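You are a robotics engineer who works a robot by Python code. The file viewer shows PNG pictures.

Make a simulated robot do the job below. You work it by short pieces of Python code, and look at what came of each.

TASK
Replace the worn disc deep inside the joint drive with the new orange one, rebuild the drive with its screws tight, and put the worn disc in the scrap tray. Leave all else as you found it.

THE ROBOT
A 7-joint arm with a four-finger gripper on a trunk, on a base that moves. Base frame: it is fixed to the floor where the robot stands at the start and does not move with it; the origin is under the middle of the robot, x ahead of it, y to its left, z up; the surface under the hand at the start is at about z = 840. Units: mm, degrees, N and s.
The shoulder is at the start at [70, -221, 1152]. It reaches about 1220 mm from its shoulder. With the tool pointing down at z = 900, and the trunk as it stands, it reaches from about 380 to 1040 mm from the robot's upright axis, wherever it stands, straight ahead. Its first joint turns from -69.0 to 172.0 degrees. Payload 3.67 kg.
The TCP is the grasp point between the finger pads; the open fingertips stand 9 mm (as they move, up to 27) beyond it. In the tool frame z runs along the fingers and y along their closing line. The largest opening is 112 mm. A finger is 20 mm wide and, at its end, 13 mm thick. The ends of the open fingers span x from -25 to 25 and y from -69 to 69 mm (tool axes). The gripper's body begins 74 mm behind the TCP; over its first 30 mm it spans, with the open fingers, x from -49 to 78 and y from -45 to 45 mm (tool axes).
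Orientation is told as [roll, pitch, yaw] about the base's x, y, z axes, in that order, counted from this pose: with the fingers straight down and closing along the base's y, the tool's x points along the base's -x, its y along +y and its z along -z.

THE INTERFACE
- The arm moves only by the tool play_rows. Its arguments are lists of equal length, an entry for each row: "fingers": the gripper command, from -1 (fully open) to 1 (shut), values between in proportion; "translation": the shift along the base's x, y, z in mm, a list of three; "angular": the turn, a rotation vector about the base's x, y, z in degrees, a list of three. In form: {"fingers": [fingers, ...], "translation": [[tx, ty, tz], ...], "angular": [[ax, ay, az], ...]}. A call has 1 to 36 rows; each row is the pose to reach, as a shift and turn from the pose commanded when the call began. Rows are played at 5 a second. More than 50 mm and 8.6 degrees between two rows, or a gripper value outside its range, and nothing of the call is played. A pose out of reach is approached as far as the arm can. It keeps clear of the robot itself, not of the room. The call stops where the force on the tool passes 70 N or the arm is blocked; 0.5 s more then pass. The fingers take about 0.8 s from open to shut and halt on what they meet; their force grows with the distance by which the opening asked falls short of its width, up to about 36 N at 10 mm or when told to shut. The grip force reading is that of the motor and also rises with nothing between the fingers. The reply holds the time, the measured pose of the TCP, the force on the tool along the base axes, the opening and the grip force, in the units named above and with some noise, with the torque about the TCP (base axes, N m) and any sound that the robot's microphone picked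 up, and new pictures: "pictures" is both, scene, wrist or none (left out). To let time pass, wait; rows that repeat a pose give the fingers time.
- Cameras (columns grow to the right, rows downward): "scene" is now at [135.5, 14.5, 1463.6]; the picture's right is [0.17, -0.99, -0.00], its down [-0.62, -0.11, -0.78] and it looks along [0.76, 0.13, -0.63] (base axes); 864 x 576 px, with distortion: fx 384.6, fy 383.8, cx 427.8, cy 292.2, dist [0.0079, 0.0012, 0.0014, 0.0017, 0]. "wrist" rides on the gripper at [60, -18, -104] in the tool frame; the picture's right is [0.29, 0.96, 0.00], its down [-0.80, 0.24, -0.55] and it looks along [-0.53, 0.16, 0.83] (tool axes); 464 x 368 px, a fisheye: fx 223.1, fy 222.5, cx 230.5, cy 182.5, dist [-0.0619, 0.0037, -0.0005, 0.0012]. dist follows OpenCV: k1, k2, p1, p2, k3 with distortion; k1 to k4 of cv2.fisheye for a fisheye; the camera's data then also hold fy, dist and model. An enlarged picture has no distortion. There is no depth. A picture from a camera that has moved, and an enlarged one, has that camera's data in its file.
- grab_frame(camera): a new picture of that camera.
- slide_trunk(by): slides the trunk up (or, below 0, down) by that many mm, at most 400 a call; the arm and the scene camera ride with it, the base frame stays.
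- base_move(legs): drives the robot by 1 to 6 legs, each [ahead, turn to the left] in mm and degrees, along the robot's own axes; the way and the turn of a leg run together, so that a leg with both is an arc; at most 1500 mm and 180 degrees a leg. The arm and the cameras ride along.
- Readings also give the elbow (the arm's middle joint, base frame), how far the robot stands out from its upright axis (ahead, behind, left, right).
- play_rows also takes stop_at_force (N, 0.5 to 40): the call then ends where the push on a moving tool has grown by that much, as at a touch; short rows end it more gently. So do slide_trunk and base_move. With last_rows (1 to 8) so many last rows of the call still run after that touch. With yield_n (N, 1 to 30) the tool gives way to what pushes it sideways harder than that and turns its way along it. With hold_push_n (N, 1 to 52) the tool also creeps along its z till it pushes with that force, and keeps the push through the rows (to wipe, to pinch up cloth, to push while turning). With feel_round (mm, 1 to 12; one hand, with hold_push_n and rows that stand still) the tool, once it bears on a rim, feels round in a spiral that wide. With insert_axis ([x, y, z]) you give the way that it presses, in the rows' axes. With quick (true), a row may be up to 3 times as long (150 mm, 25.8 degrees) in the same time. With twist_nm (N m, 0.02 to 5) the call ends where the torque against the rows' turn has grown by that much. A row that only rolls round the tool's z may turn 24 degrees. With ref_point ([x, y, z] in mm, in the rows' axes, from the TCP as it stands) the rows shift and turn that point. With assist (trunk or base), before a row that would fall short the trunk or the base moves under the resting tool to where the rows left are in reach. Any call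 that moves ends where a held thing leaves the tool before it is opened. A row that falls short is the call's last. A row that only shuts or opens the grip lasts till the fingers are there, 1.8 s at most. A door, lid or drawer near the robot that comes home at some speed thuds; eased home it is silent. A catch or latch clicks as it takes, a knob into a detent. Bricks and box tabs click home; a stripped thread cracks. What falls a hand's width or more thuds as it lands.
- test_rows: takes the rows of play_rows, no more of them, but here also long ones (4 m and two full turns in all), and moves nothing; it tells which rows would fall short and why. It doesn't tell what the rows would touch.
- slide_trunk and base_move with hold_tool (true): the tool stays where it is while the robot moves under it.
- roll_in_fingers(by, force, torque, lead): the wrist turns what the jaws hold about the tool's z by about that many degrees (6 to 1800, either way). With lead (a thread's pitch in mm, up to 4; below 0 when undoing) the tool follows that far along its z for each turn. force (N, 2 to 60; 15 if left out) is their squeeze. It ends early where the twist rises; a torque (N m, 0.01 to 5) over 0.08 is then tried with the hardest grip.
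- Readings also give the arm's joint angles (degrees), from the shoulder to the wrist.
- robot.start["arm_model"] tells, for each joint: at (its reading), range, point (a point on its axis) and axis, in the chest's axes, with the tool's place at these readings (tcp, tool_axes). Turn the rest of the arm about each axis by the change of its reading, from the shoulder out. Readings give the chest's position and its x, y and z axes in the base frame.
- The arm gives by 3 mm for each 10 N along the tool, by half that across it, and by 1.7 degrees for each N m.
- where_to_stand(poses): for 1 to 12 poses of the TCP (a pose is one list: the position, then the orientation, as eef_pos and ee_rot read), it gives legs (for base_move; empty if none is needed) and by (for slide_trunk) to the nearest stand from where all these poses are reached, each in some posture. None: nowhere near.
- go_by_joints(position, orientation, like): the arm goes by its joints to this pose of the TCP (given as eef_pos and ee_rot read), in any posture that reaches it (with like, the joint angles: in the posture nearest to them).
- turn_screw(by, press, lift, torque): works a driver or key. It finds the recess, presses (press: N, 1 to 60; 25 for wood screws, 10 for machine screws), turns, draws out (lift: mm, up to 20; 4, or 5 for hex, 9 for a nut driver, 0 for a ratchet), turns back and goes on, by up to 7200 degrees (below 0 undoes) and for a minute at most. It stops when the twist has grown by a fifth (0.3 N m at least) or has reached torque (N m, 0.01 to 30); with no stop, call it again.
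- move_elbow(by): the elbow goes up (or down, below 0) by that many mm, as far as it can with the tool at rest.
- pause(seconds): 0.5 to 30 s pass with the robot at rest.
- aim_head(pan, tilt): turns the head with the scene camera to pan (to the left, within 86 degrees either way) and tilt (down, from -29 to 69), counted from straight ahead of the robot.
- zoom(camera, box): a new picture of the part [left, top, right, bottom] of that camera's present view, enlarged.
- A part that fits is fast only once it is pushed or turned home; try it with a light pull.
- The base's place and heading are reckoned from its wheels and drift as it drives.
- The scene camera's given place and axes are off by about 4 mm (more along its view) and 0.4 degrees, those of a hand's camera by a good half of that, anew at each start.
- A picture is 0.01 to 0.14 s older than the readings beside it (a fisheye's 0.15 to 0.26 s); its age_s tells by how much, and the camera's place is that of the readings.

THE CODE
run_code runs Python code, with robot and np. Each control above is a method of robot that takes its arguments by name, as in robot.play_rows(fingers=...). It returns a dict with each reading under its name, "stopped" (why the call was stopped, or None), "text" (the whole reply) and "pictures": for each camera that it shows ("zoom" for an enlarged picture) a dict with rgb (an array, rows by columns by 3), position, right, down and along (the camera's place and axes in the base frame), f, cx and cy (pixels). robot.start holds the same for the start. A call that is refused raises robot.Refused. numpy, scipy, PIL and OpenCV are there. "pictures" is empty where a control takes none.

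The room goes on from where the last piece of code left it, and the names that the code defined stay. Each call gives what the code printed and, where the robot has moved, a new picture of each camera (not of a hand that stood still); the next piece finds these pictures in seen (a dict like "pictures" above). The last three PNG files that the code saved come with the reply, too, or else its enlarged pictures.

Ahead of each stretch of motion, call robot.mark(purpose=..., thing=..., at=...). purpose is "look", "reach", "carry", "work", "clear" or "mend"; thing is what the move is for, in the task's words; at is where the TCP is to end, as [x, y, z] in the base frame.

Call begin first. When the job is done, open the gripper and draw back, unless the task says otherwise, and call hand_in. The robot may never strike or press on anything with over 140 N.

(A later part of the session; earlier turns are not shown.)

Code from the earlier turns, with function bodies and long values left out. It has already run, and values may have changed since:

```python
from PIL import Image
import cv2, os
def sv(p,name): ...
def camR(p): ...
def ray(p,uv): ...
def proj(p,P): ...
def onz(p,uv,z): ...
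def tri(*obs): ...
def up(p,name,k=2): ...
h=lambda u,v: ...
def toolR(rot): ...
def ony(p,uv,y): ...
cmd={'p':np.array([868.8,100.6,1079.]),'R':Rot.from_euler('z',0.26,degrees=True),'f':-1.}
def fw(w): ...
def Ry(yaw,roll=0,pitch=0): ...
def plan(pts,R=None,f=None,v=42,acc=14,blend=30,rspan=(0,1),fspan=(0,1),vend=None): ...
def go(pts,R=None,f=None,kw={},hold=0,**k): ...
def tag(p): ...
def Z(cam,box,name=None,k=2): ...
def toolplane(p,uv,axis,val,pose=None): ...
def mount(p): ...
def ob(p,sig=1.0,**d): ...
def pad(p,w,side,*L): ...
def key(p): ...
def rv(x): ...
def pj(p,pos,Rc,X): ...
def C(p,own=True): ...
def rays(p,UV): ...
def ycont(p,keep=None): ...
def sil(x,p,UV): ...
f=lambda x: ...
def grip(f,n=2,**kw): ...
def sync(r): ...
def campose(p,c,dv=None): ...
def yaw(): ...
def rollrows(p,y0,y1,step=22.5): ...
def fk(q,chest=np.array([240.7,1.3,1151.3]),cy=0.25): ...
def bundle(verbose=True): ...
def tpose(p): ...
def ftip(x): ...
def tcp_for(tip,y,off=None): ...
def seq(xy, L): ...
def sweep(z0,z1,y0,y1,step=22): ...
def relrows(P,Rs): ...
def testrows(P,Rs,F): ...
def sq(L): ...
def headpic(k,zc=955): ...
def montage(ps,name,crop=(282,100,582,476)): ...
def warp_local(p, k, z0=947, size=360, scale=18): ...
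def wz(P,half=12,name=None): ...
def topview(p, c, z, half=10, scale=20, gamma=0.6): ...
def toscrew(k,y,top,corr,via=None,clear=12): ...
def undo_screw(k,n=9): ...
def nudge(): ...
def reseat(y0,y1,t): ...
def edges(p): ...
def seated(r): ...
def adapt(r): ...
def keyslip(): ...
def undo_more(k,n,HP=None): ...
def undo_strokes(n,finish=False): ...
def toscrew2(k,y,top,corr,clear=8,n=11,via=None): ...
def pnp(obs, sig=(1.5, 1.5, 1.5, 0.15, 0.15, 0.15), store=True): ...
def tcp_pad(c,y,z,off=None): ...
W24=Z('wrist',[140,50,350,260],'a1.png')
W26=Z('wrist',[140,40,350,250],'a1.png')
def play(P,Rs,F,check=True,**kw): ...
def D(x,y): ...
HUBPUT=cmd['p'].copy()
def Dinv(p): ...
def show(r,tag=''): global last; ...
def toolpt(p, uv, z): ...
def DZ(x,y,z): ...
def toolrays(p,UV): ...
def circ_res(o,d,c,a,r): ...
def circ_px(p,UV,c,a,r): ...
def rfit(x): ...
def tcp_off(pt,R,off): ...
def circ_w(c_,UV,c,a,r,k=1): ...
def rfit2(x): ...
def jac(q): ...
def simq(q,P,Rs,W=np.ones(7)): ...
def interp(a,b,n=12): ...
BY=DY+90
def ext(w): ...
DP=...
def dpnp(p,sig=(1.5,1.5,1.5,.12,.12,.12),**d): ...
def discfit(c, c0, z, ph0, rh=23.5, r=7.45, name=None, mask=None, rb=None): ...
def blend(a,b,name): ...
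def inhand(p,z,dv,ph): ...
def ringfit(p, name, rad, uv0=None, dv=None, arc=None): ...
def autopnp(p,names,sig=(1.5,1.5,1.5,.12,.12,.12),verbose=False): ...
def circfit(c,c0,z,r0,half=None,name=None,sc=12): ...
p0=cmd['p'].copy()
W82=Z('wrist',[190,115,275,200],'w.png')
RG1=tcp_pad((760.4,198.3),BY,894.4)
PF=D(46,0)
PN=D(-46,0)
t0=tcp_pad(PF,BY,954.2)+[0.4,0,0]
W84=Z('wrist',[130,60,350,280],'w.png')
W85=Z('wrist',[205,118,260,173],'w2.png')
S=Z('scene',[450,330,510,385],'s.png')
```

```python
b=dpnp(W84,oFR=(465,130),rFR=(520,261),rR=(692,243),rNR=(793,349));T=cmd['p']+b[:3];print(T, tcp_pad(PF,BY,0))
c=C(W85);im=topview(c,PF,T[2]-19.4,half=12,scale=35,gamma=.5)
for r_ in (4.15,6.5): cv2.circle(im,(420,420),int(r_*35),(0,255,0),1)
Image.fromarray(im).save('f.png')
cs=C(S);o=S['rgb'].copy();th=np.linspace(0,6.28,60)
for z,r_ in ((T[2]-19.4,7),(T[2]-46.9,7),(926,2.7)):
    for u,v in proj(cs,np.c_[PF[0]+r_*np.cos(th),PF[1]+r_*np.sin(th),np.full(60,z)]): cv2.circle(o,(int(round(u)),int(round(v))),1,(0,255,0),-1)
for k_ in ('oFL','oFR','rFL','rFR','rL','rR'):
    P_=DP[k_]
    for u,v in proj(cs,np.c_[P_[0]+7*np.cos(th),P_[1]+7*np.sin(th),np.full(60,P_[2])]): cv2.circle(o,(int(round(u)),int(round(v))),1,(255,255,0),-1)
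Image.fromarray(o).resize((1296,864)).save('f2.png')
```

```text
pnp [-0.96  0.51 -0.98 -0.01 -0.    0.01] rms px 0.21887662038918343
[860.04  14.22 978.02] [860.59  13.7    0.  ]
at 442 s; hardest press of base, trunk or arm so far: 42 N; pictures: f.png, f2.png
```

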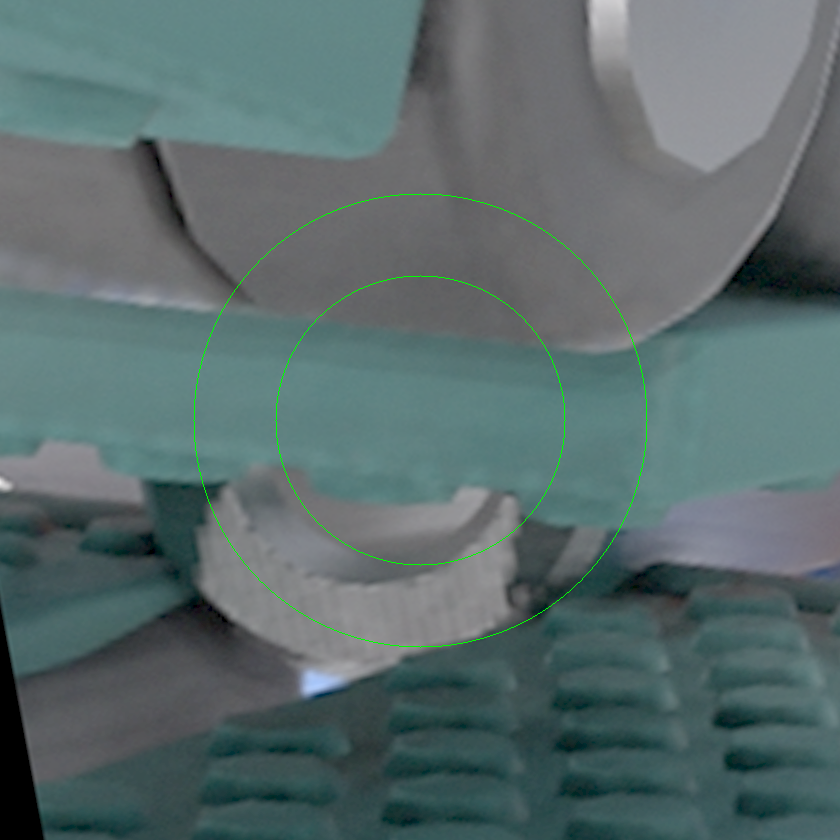

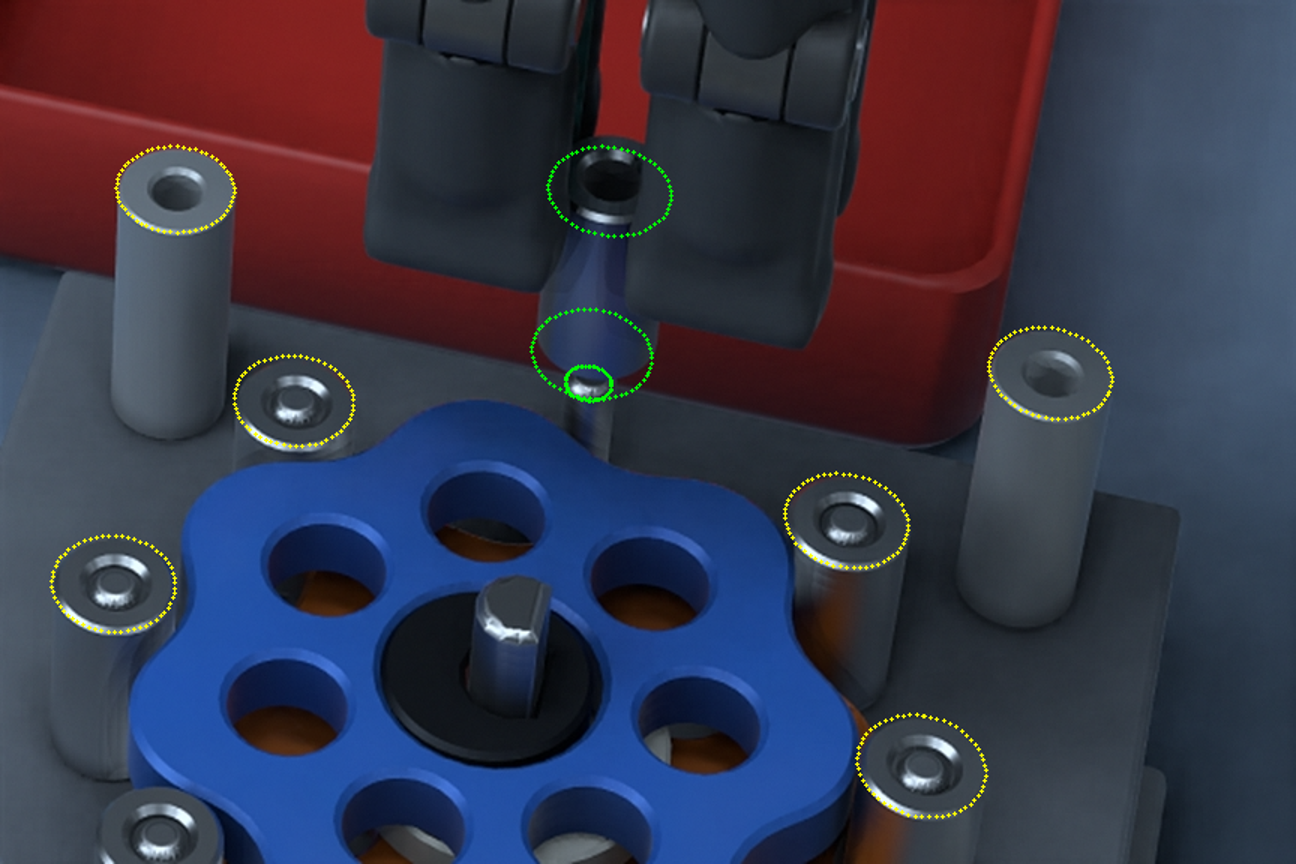

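```python
def ov(S,circs,name,k=1.5,gamma=.7):
    cs=C(S);o=(255*(S['rgb']/255.)**gamma).astype(np.uint8);o=cv2.resize(o,None,fx=k,fy=k,interpolation=cv2.INTER_CUBIC);th=np.linspace(0,6.28,50)
    for (x,y,z),r_,col in circs:
        for u,v in proj(cs,np.c_[x+r_*np.cos(th),y+r_*np.sin(th),np.full(50,z)]): cv2.circle(o,(int(round((u+.5)*k-.5)),int(round((v+.5)*k-.5))),1,col,-1)
    Image.fromarray(o).save(name)
G=(0,255,0);Yl=(255,255,0)
S1=Z('scene',[462,336,492,362])
ov(S1,[((PF[0],PF[1],960.6),7,G),((PF[0],PF[1],933.6),7,G),((PF[0],PF[1],926),2.7,Yl)],'f.png')
S2=Z('scene',[316,411,346,437])
ov(S2,[((714.8,249.3,875),7,G),((714.8,249.3,848),7,G)],'f2.png')
S3=Z('scene',[440,375,505,420])
ov(S3,[((*DP[k_][:2],z),7,G) for k_ in ('rNL','rNR','rR') for z in (927.3,900.3)]+[((*PN,926),2.7,Yl)],'f3.png')
```

```text
at 442 s; hardest press of base, trunk or arm so far: 42 N; pictures: f.png, f2.png, f3.png
```

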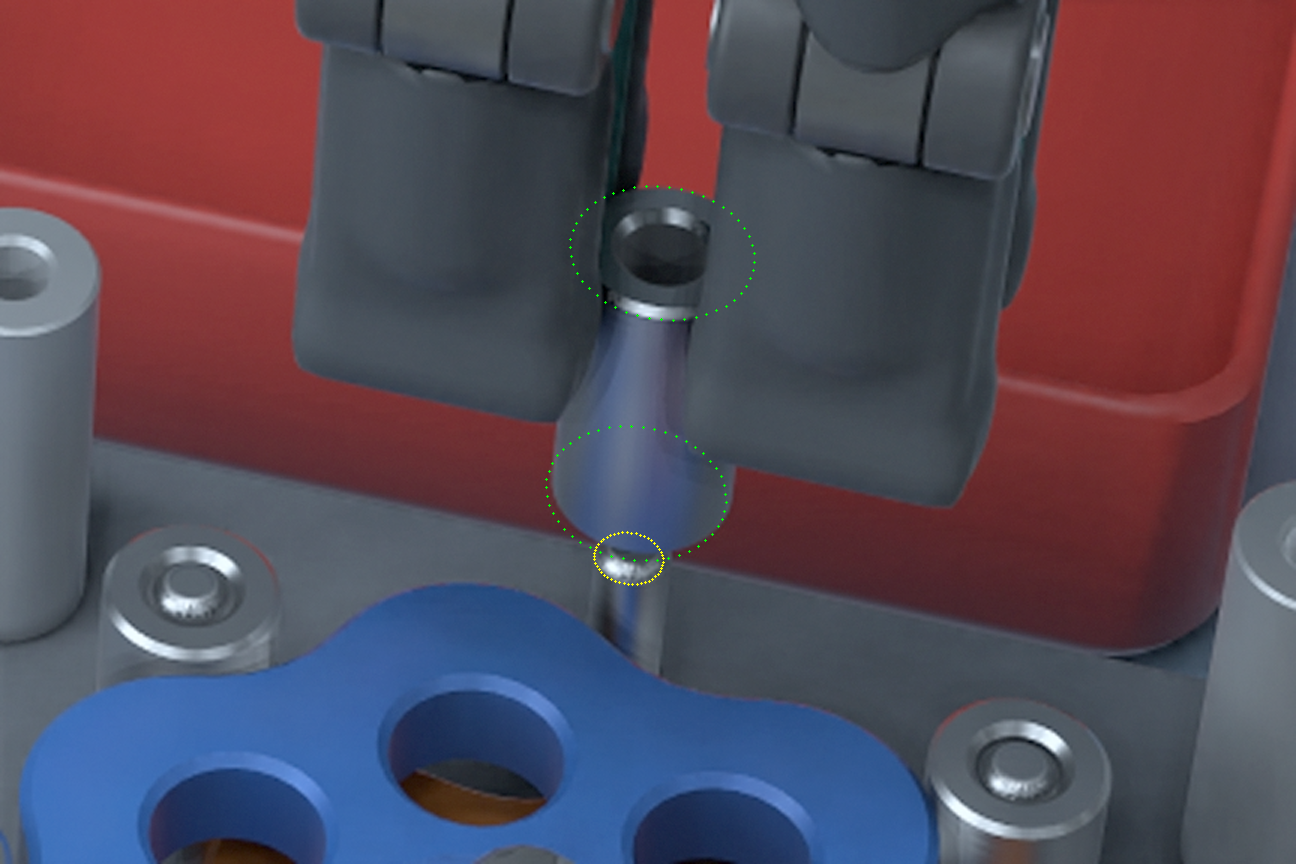

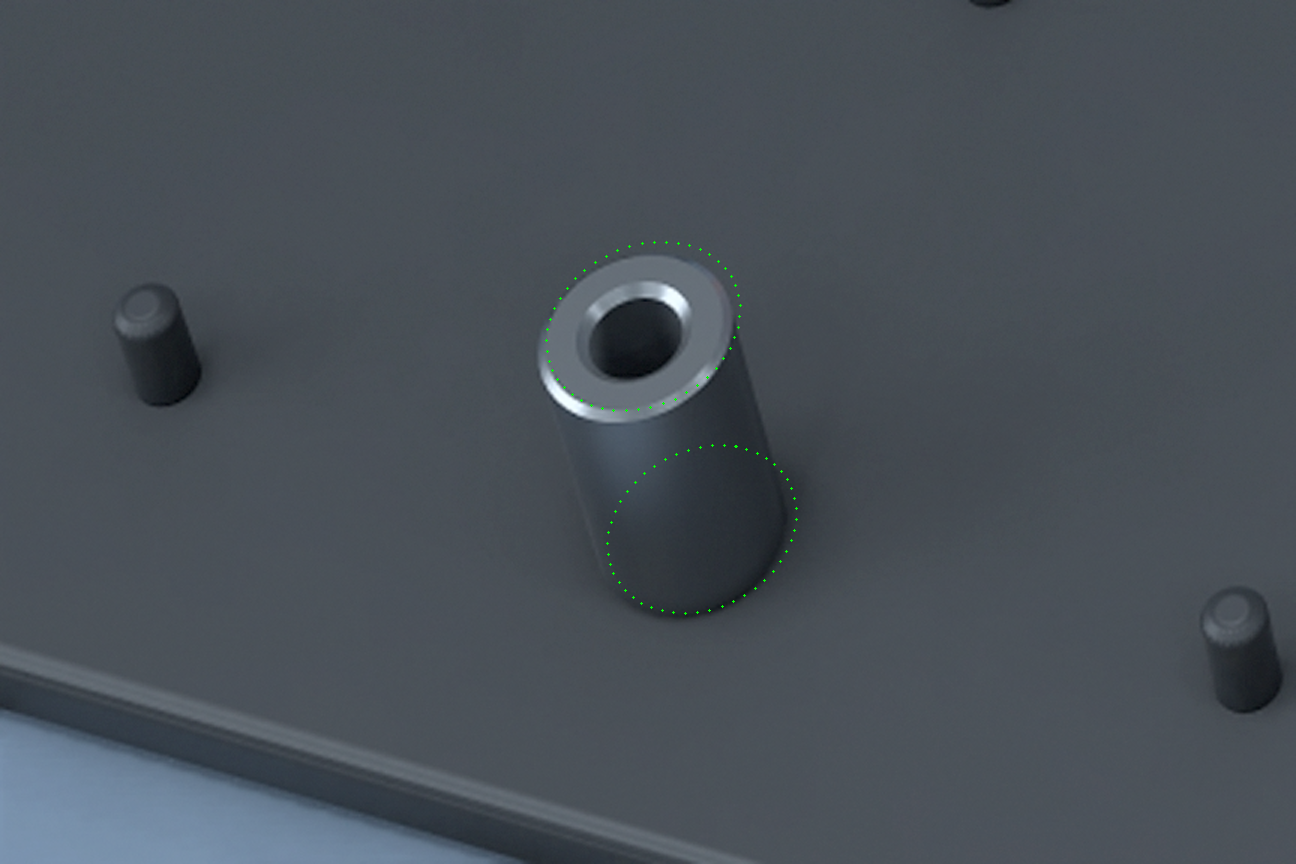

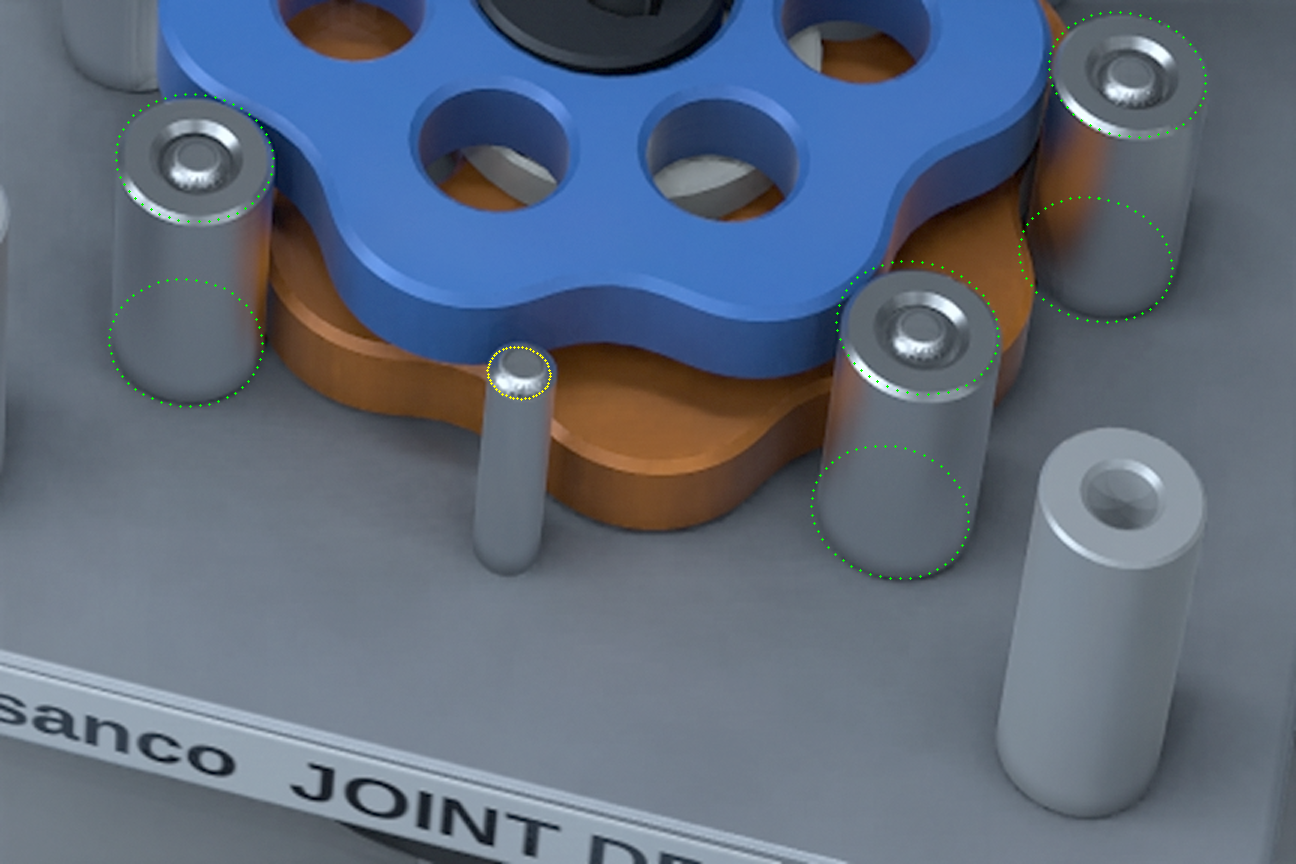

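```python
tgt=cmd['p'][:2]+[0.3,0.3]
r=go([(tgt[0],tgt[1],977),(tgt[0],tgt[1],952.8)],v=4,acc=1.5,blend=1,kw=dict(stop_at_force=6))
r=robot.pause(seconds=0.5);show(r)
S1=Z('scene',[450,335,510,385],'s.png')
```

```text
t 443.9 cmd [861.29  14.   952.8 ] [ 0.    0.   83.65] err [0.41 0.3  2.2 ] rot [0.1, -0.1, 83.6] F [-0.8, 0.4, -0.7] M [0.0, 0.02, 0.0] w 7.6 g 35.5 q1,6,7 [137.1, -43.2, -19.8] elbow [684.4, -284.7, 1509.3]
t 444.4 cmd [861.29  14.   952.8 ] [ 0.    0.   83.65] err [0.41 0.2  1.9 ] rot [0.1, -0.1, 83.6] F [-0.4, -0.7, -0.1] M [0.01, 0.02, 0.0] w 7.6 g 35.8 q1,6,7 [137.0, -43.1, -19.8] elbow [684.4, -284.7, 1509.3]
   | mean force: [-0.93, -0.12, -0.39]
at 444 s; hardest press of base, trunk or arm so far: 42 N; pictures: scene, wrist, s.png
```

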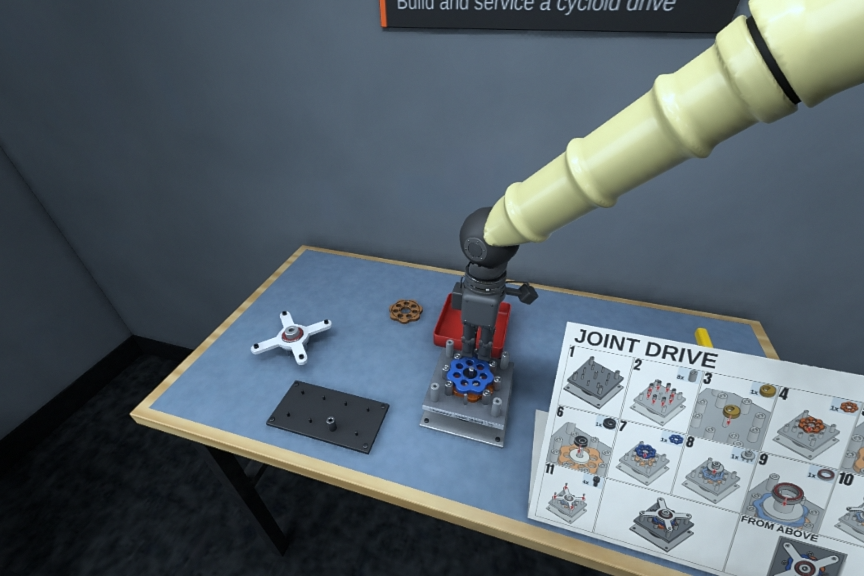

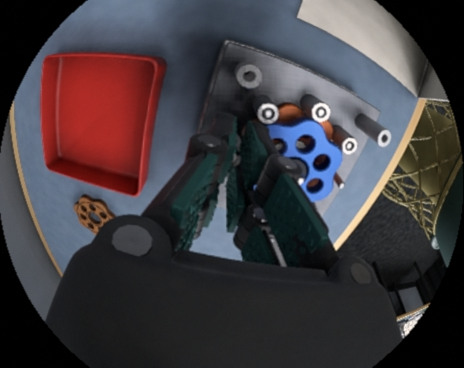

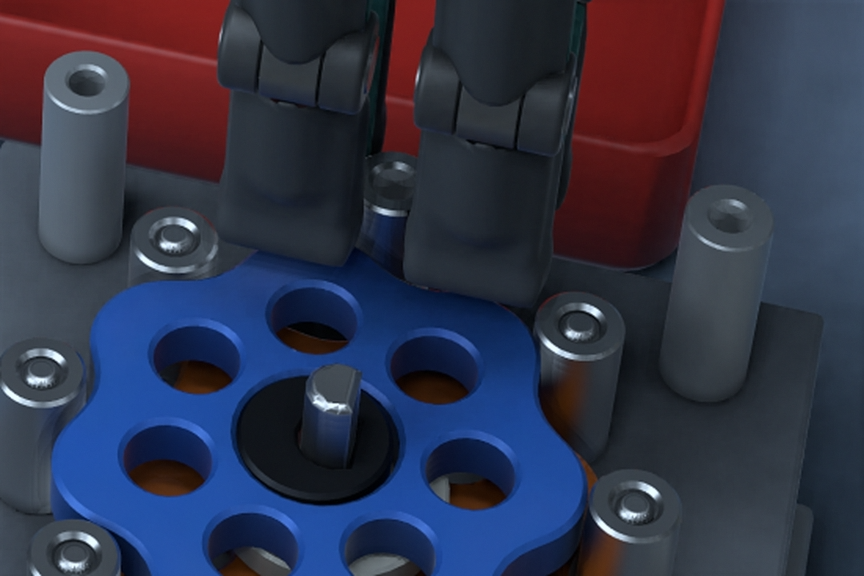

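```python
robot.mark(purpose='clear',thing='roller',at=[861,14,985])
p0=cmd['p'].copy()
r=grip(fw(19),3)
RG2=tcp_pad((714.6,249.7),BY,894.0)
robot.mark(purpose='reach',thing='roller',at=RG2.tolist())
r=go([(p0[0],p0[1],992),(775,150,985),(RG2[0],RG2[1],945),(RG2[0],RG2[1],910)],f=fw(22),v=40,acc=10,blend=[18,35,25],fspan=(0.3,0.35),hold=3)
W86=Z('wrist',[190,115,275,200])
print(circfit(C(W86),(714.6,249.7),874.3,6.9,half=12,sc=30,name='f.png'))
S=Z('scene',[425,340,520,420])
ov(S,[((*PF,927.0),7,G)],'s.png')
```

```text
t 445.4 cmd [861.29  14.   952.8 ] [ 0.    0.   83.65] err [ 0.61 -0.1   1.7 ] rot [0.1, -0.1, 83.6] F [-0.2, 0.9, 0.3] M [0.03, 0.01, -0.04] w 19.0 g 0.1 q1,6,7 [137.0, -43.1, -19.8] elbow [683.8, -285.0, 1508.1]
   | mean force: [-0.24, -0.16, 0.01]
t 448.7 cmd [714.66 249.29 910.  ] [ 0.    0.   83.65] err [-0.16  0.21 -0.1 ] rot [0.1, -0.1, 83.5] F [0.0, 0.2, -0.2] M [-0.02, -0.03, 0.02] w 22.0 g 0.1 q1,6,7 [138.1, -36.2, 0.2] elbow [658.0, -51.3, 1502.5]
   | mean force: [-0.38, 0.03, -0.15]
(array([714.92, 250.27]), np.float64(6.911822343428685))
at 449 s; hardest press of base, trunk or arm so far: 42 N; pictures: scene, wrist, f.png, s.png
```

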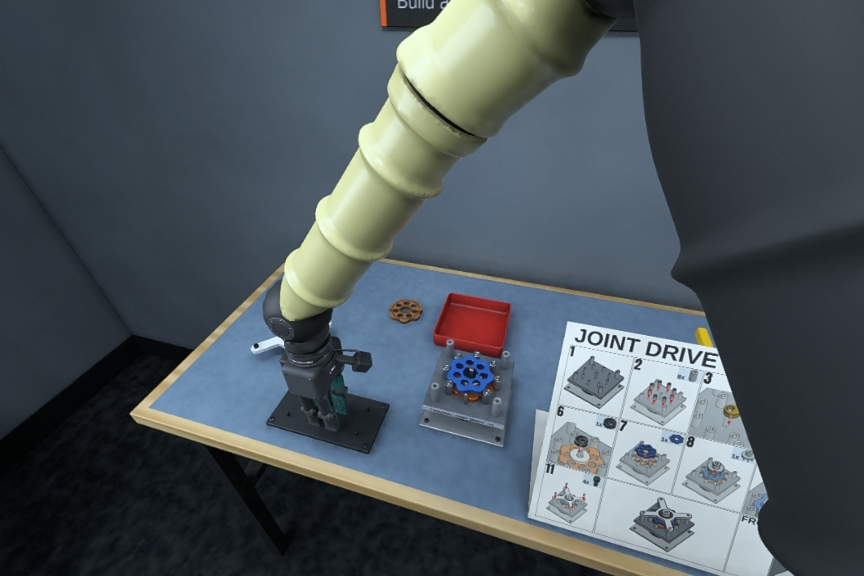

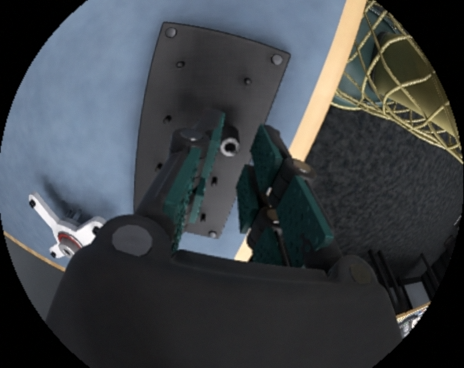

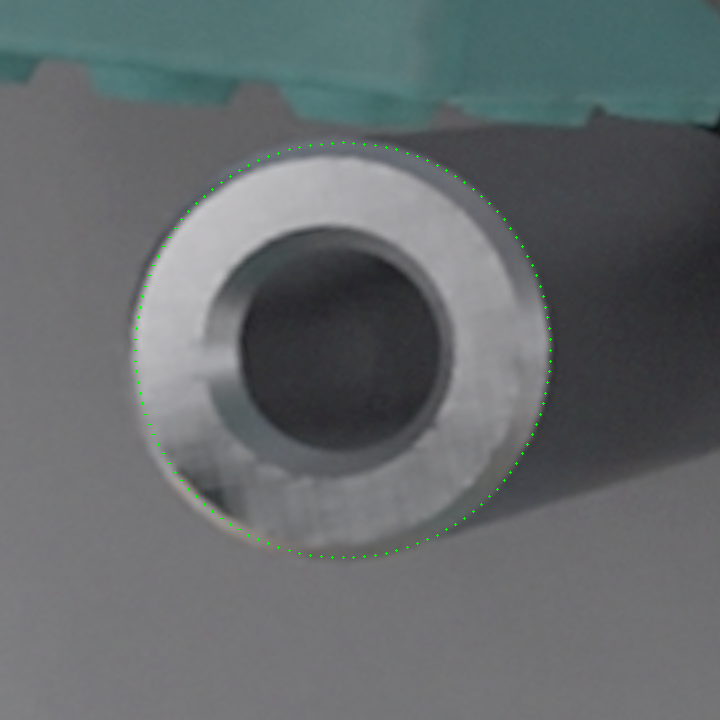

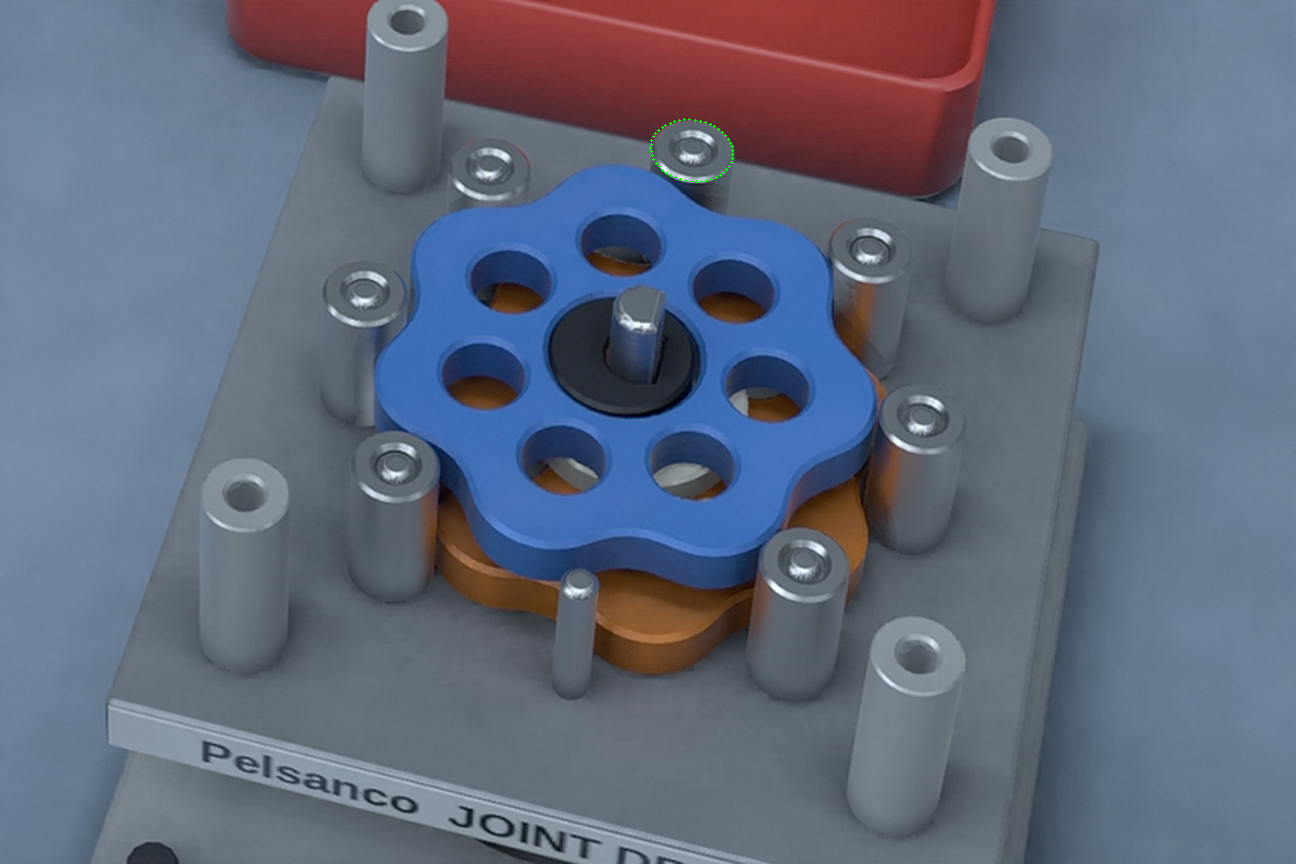

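```python
RG2=tcp_pad((714.9,250.5),BY,894.6)
r=go([(RG2[0],RG2[1],903),RG2],v=8,acc=5,blend=4,kw=dict(stop_at_force=4))
r=grip(fw(0),4)
t0=tcp_pad(PN,BY,954.2)+[0.4,0,0]
robot.mark(purpose='carry',thing='roller',at=t0.tolist())
r=go([(RG2[0],RG2[1],960),(740,150,1003),(t0[0],t0[1],1003),(t0[0],t0[1],979)],v=36,acc=9,blend=[35,30,16],hold=3)
W87=Z('wrist',[130,60,350,280],'w.png')
S1=Z('scene',[450,366,486,402])
ov(S1,[((PN[0],PN[1],959.6),7,G),((PN[0],PN[1],933.3),7,G),((PN[0],PN[1],926),2.7,Yl)],'f.png')
```

```text
t 449.9 cmd [714.96 250.09 894.6 ] [ 0.    0.   83.65] err [-0.46 -1.09  0.5 ] rot [0.1, -0.1, 83.5] F [-0.8, -0.4, -0.5] M [0.0, 0.01, -0.01] w 22.0 g 0.0 q1,6,7 [135.4, -36.6, 3.7] elbow [673.0, -56.8, 1486.4]
t 451.5 cmd [714.96 250.09 894.6 ] [ 0.    0.   83.65] err [-0.36 -0.99  0.3 ] rot [0.1, -0.1, 83.5] F [0.0, 0.1, 0.4] M [-0.01, 0.01, -0.04] w 7.8 g 36.5 q1,6,7 [135.4, -36.6, 3.7] elbow [674.9, -56.9, 1485.9]
   | mean force: [0.07, 0.26, 0.01]
t 454.8 cmd [769.56  23.88 979.  ] [ 0.    0.   83.65] err [ 0.44 -0.68 -0.5 ] rot [0.1, -0.1, 83.5] F [-0.3, 0.7, 0.4] M [-0.01, 0.04, 0.0] w 7.8 g 35.9 q1,6,7 [142.3, -42.2, -9.7] elbow [648.9, -294.5, 1540.2]
   | mean force: [-0.15, 0.42, 0.11]
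at 455 s; hardest press of base, trunk or arm so far: 42 N; pictures: scene, wrist, w.png, f.png
```

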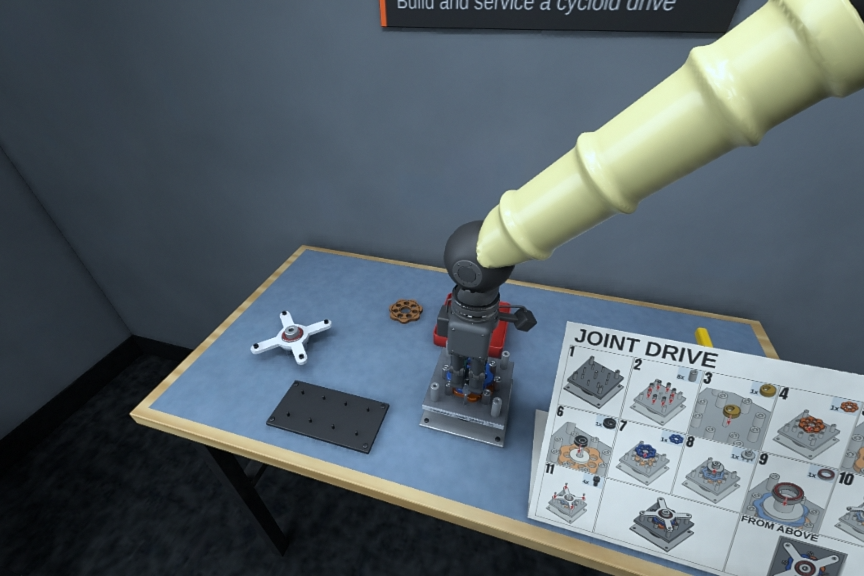

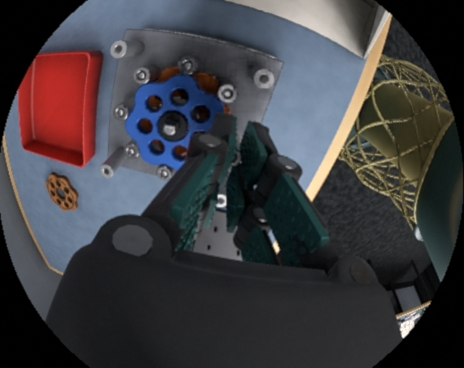

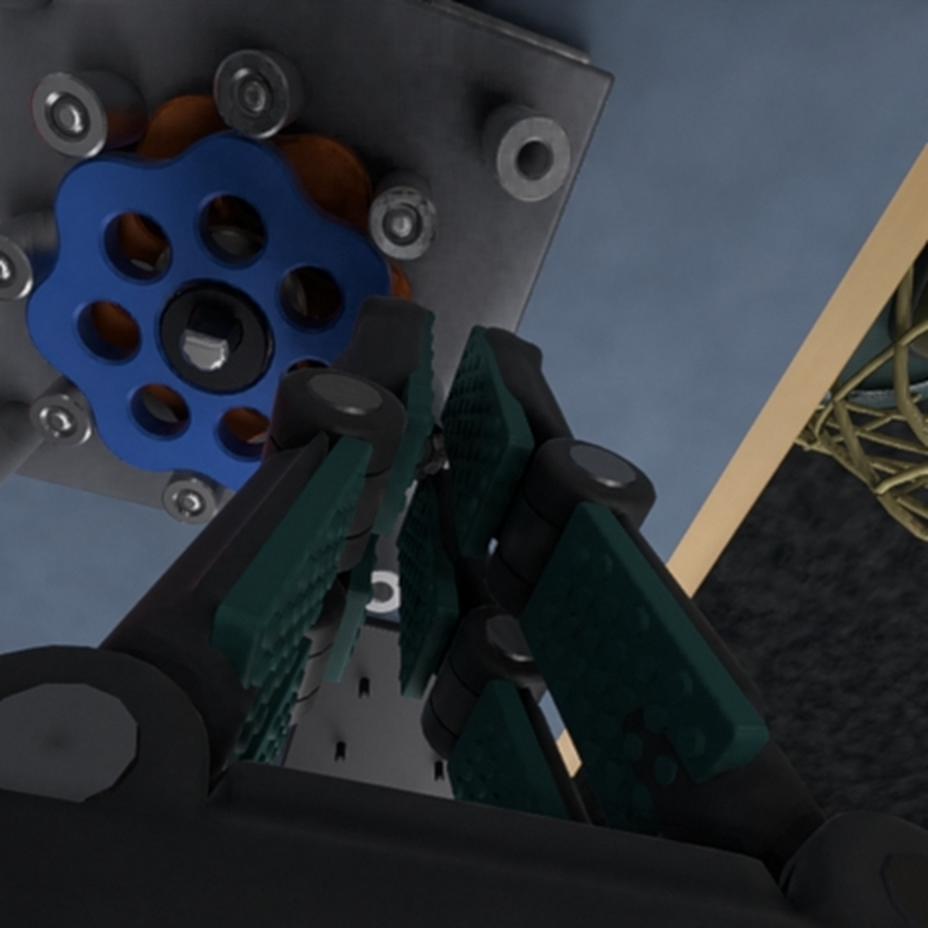

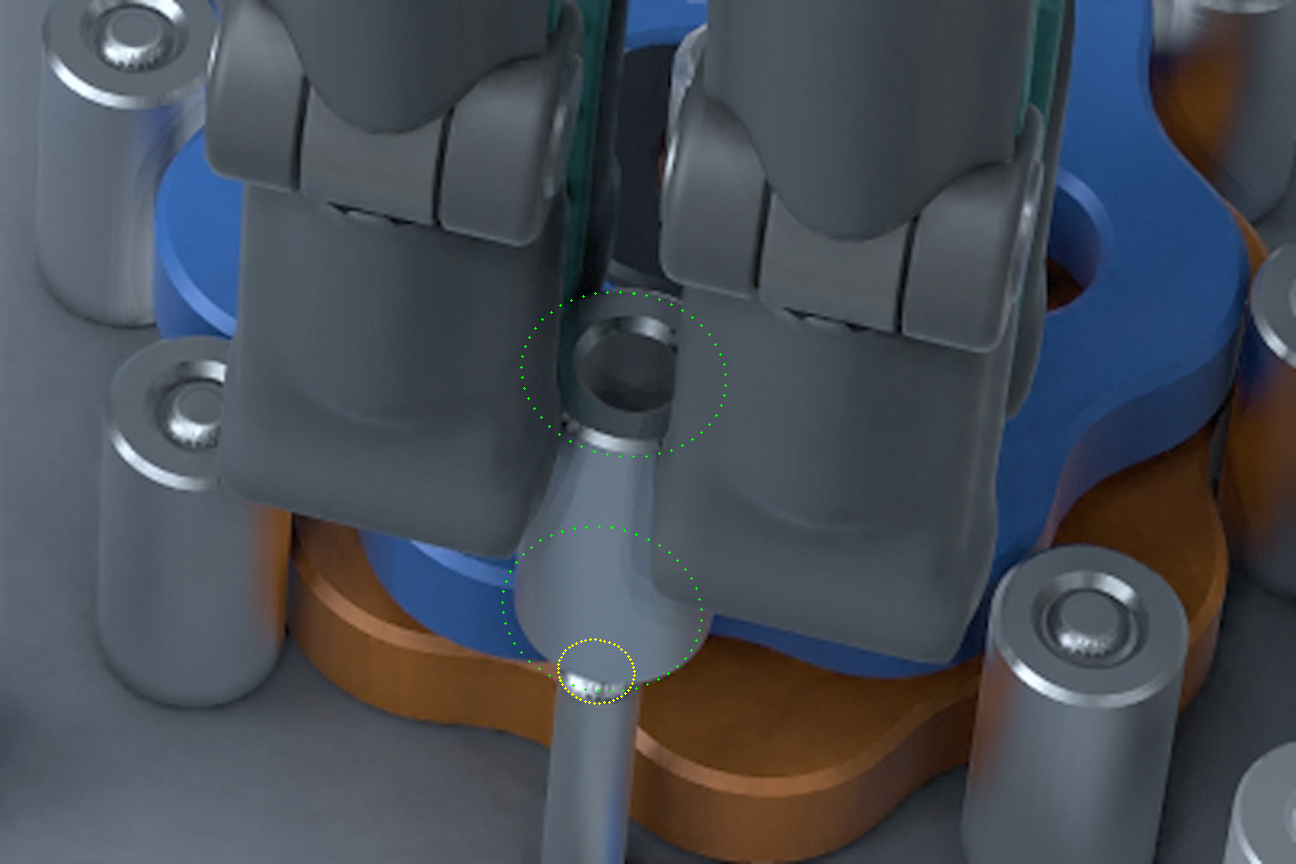

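```python
b=dpnp(W87,oNR=(533,158),oNL=(381,591),rFR=(70,114),rR=(254,94),rNR=(402,222),rFL=(60,419),rL=(191,498));T=cmd['p']+b[:3];print(T, tcp_pad(PN,BY,0))
dx=float(np.clip(tcp_pad(PN,BY,0)[0]-T[0]-0.25,-1,1))
tgt=cmd['p'][:2]+[dx,0.6]
r=go([(tgt[0],tgt[1],977),(tgt[0],tgt[1],953.3)],v=4,acc=1.5,blend=1,kw=dict(stop_at_force=6))
r=robot.pause(seconds=0.5);show(r)
S1=Z('scene',[440,365,500,415],'s.png')
```

```text
pnp [ 0.45 -0.08  0.44  0.02 -0.04 -0.01] rms px 0.4082304498580363
[770.01  23.8  979.44] [769.16  23.88   0.  ]
t 457.2 cmd [768.56  24.48 953.3 ] [ 0.    0.   83.65] err [ 1.14 -0.08 -0.5 ] rot [0.1, 0.0, 83.5] F [-0.5, -1.6, -0.2] M [-0.05, -0.02, 0.03] w 7.8 g 35.8 q1,6,7 [140.9, -39.0, -8.3] elbow [660.0, -277.3, 1531.2]
t 457.7 cmd [768.56  24.48 953.3 ] [ 0.    0.   83.65] err [ 1.14 -0.08 -0.4 ] rot [0.1, 0.0, 83.5] F [0.7, -1.3, -0.9] M [-0.03, -0.05, 0.02] w 7.8 g 35.7 q1,6,7 [140.9, -39.0, -8.3] elbow [660.0, -277.3, 1531.2]
   | mean force: [0.2, -1.2, -0.46]
at 458 s; hardest press of base, trunk or arm so far: 42 N; pictures: scene, wrist, s.png
```

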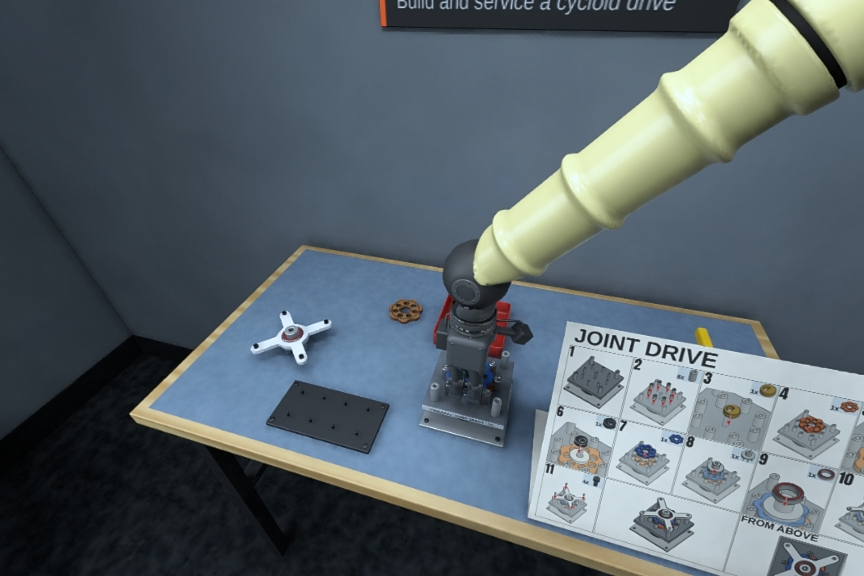

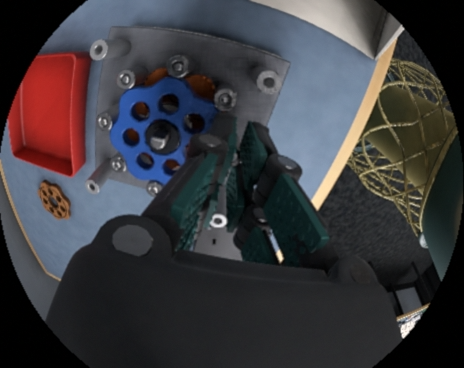

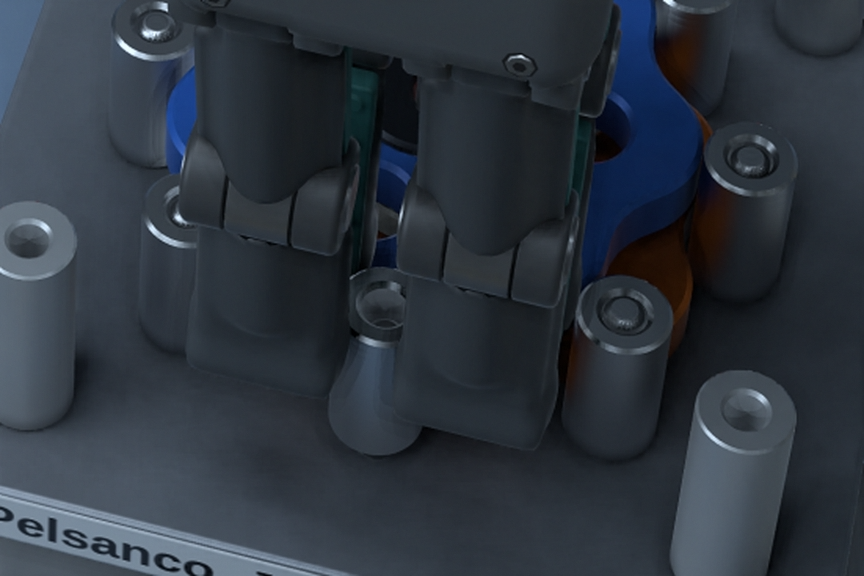

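```python
robot.mark(purpose='clear',thing='roller',at=[768.6,24.5,990])
p0=cmd['p'].copy()
r=play([p0+[0,0,.3],p0+[0,0,.6],p0+[0,0,.7]],[cmd['R']]*3,[fw(19)]*3)
robot.mark(purpose='reach',thing='hub with bearing and cross',at=list(HUBPUT))
r=go([(p0[0],p0[1],998),(830,230,998),(HUBPUT[0],HUBPUT[1],965),(HUBPUT[0],HUBPUT[1],930)],R=Ry(-6.5),f=fw(40),v=42,acc=10,blend=[18,45,25],rspan=(0.14,0.9),fspan=(0.2,0.6),hold=3)
W88=Z('wrist',[130,60,350,280],'w.png')
S=Z('scene',[425,340,520,420])
ov(S,[((*PN,927.0),7,G)],'s.png')
for k_ in range(24,31):
    w=globals().get('W%d'%k_)
    if w is not None: print(k_,w['cmd'][0],w['cmd'][1].as_euler('xyz',degrees=True),w['f'])
```

```text
t 459.0 cmd [768.56  24.48 954.  ] [ 0.    0.   83.65] err [ 0.54  1.12 -0.1 ] rot [0.1, 0.0, 83.5] F [0.0, 0.0, -0.1] M [0.01, 0.01, 0.0] w 18.8 g 0.1 q1,6,7 [141.0, -39.0, -8.3] elbow [656.1, -277.2, 1531.2]
t 463.5 cmd [888. 400. 930.] [ 0.   0.  -6.5] err [-0.4  0.5  0.1] rot [0.1, 0.2, -6.6] F [-0.5, -0.1, -0.2] M [0.02, -0.01, -0.02] w 39.9 g 0.0 q1,6,7 [117.3, -62.2, 81.1] elbow [745.1, -14.4, 1353.0]
   | mean force: [0.25, -0.04, -0.15]
24 [812.75  18.3  975.5 ] [ 0.   0.  -6.5] 368.6
25 [812.75  18.3  993.5 ] [ 0.   0.  -6.5] 368.6
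26 [ 812.75   18.3  1041.5 ] [ 0.   0.  -6.5] 356.0
29 [889.  400.7 913.6] [ 0.   0.  -6.5] 356.0
30 [888.  400.  912.8] [ 0.   0.  -6.5] 356.0
at 464 s; hardest press of base, trunk or arm so far: 42 N; pictures: scene, wrist, w.png, s.png
```

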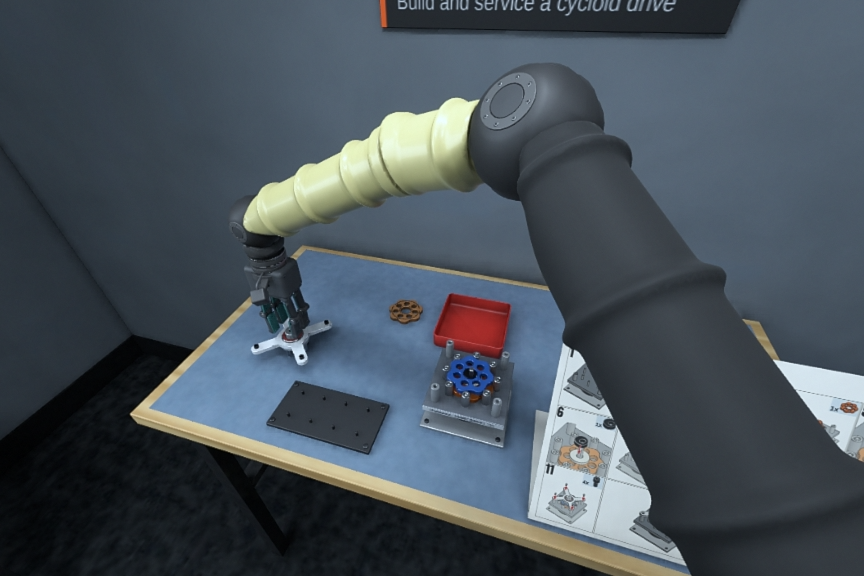

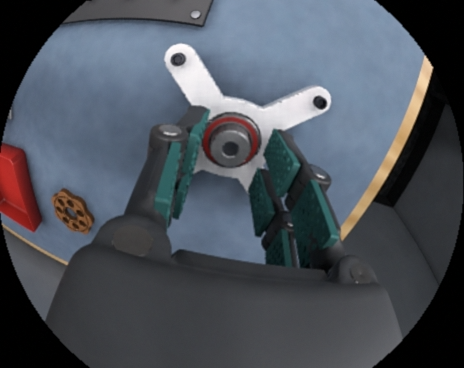

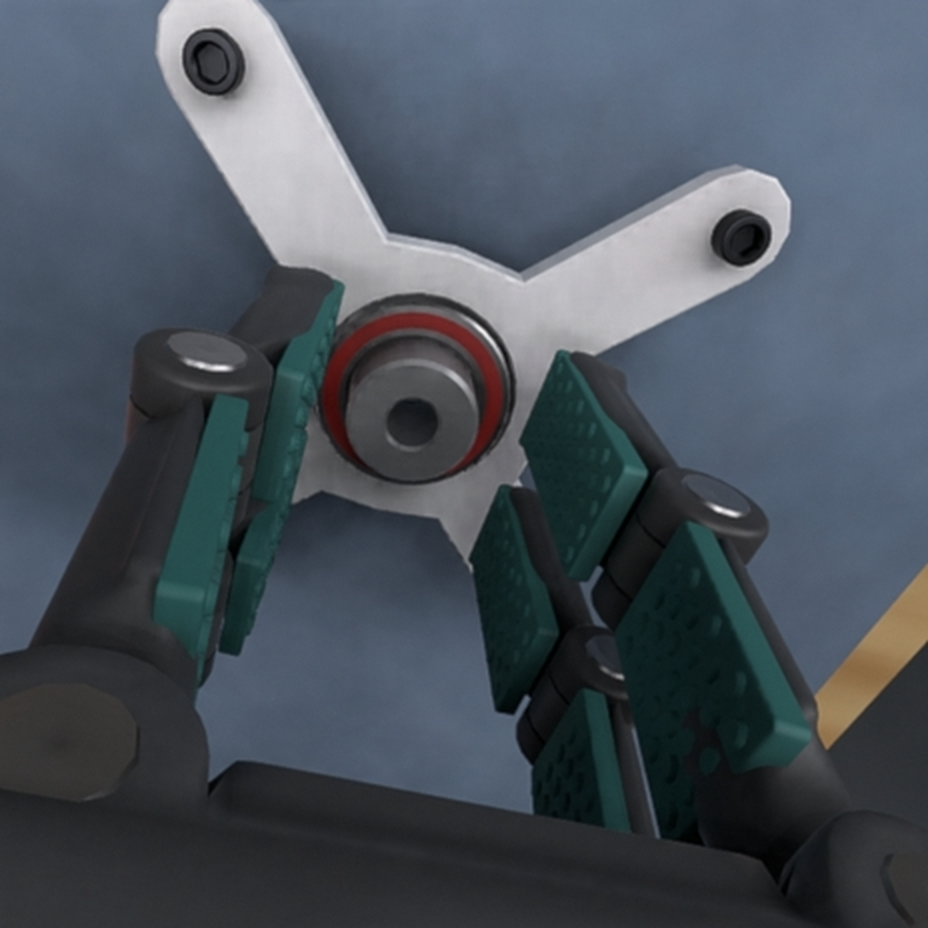

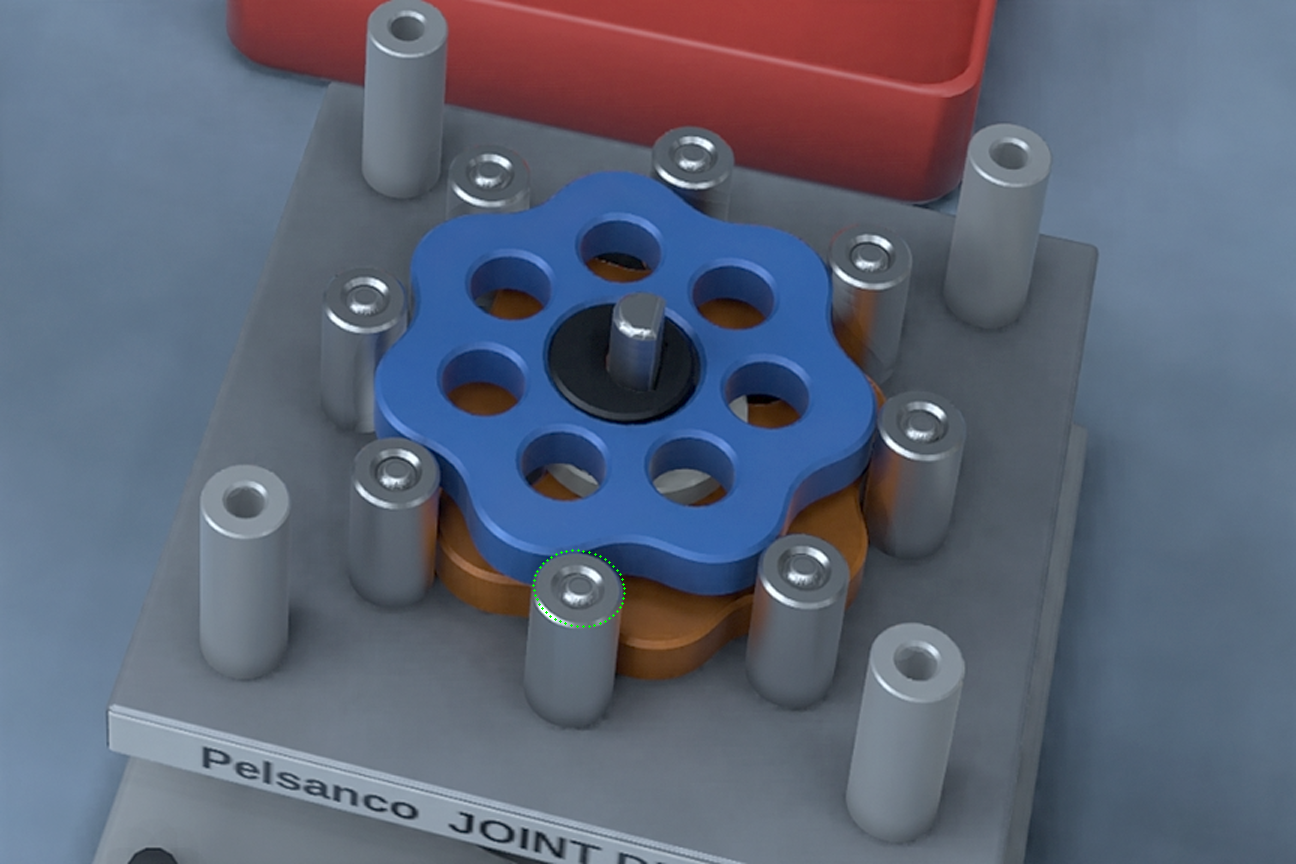

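```python
print(circfit(C(W88),(888.5,400),896.0,14,half=20,sc=20))
print(circfit(C(W88),(888.5,400),896.3,5,half=9,sc=30))
up(W24,'w24.png',2);up(W26,'w26.png',2)
S=Z('scene',[245,300,340,375],'s.png')
```

```text
(array([889.57, 399.81]), np.float64(14.02811935448674))
(array([889.39, 399.8 ]), np.float64(5.410512941289891))
at 464 s; hardest press of base, trunk or arm so far: 42 N; pictures: w24.png, w26.png, s.png
```

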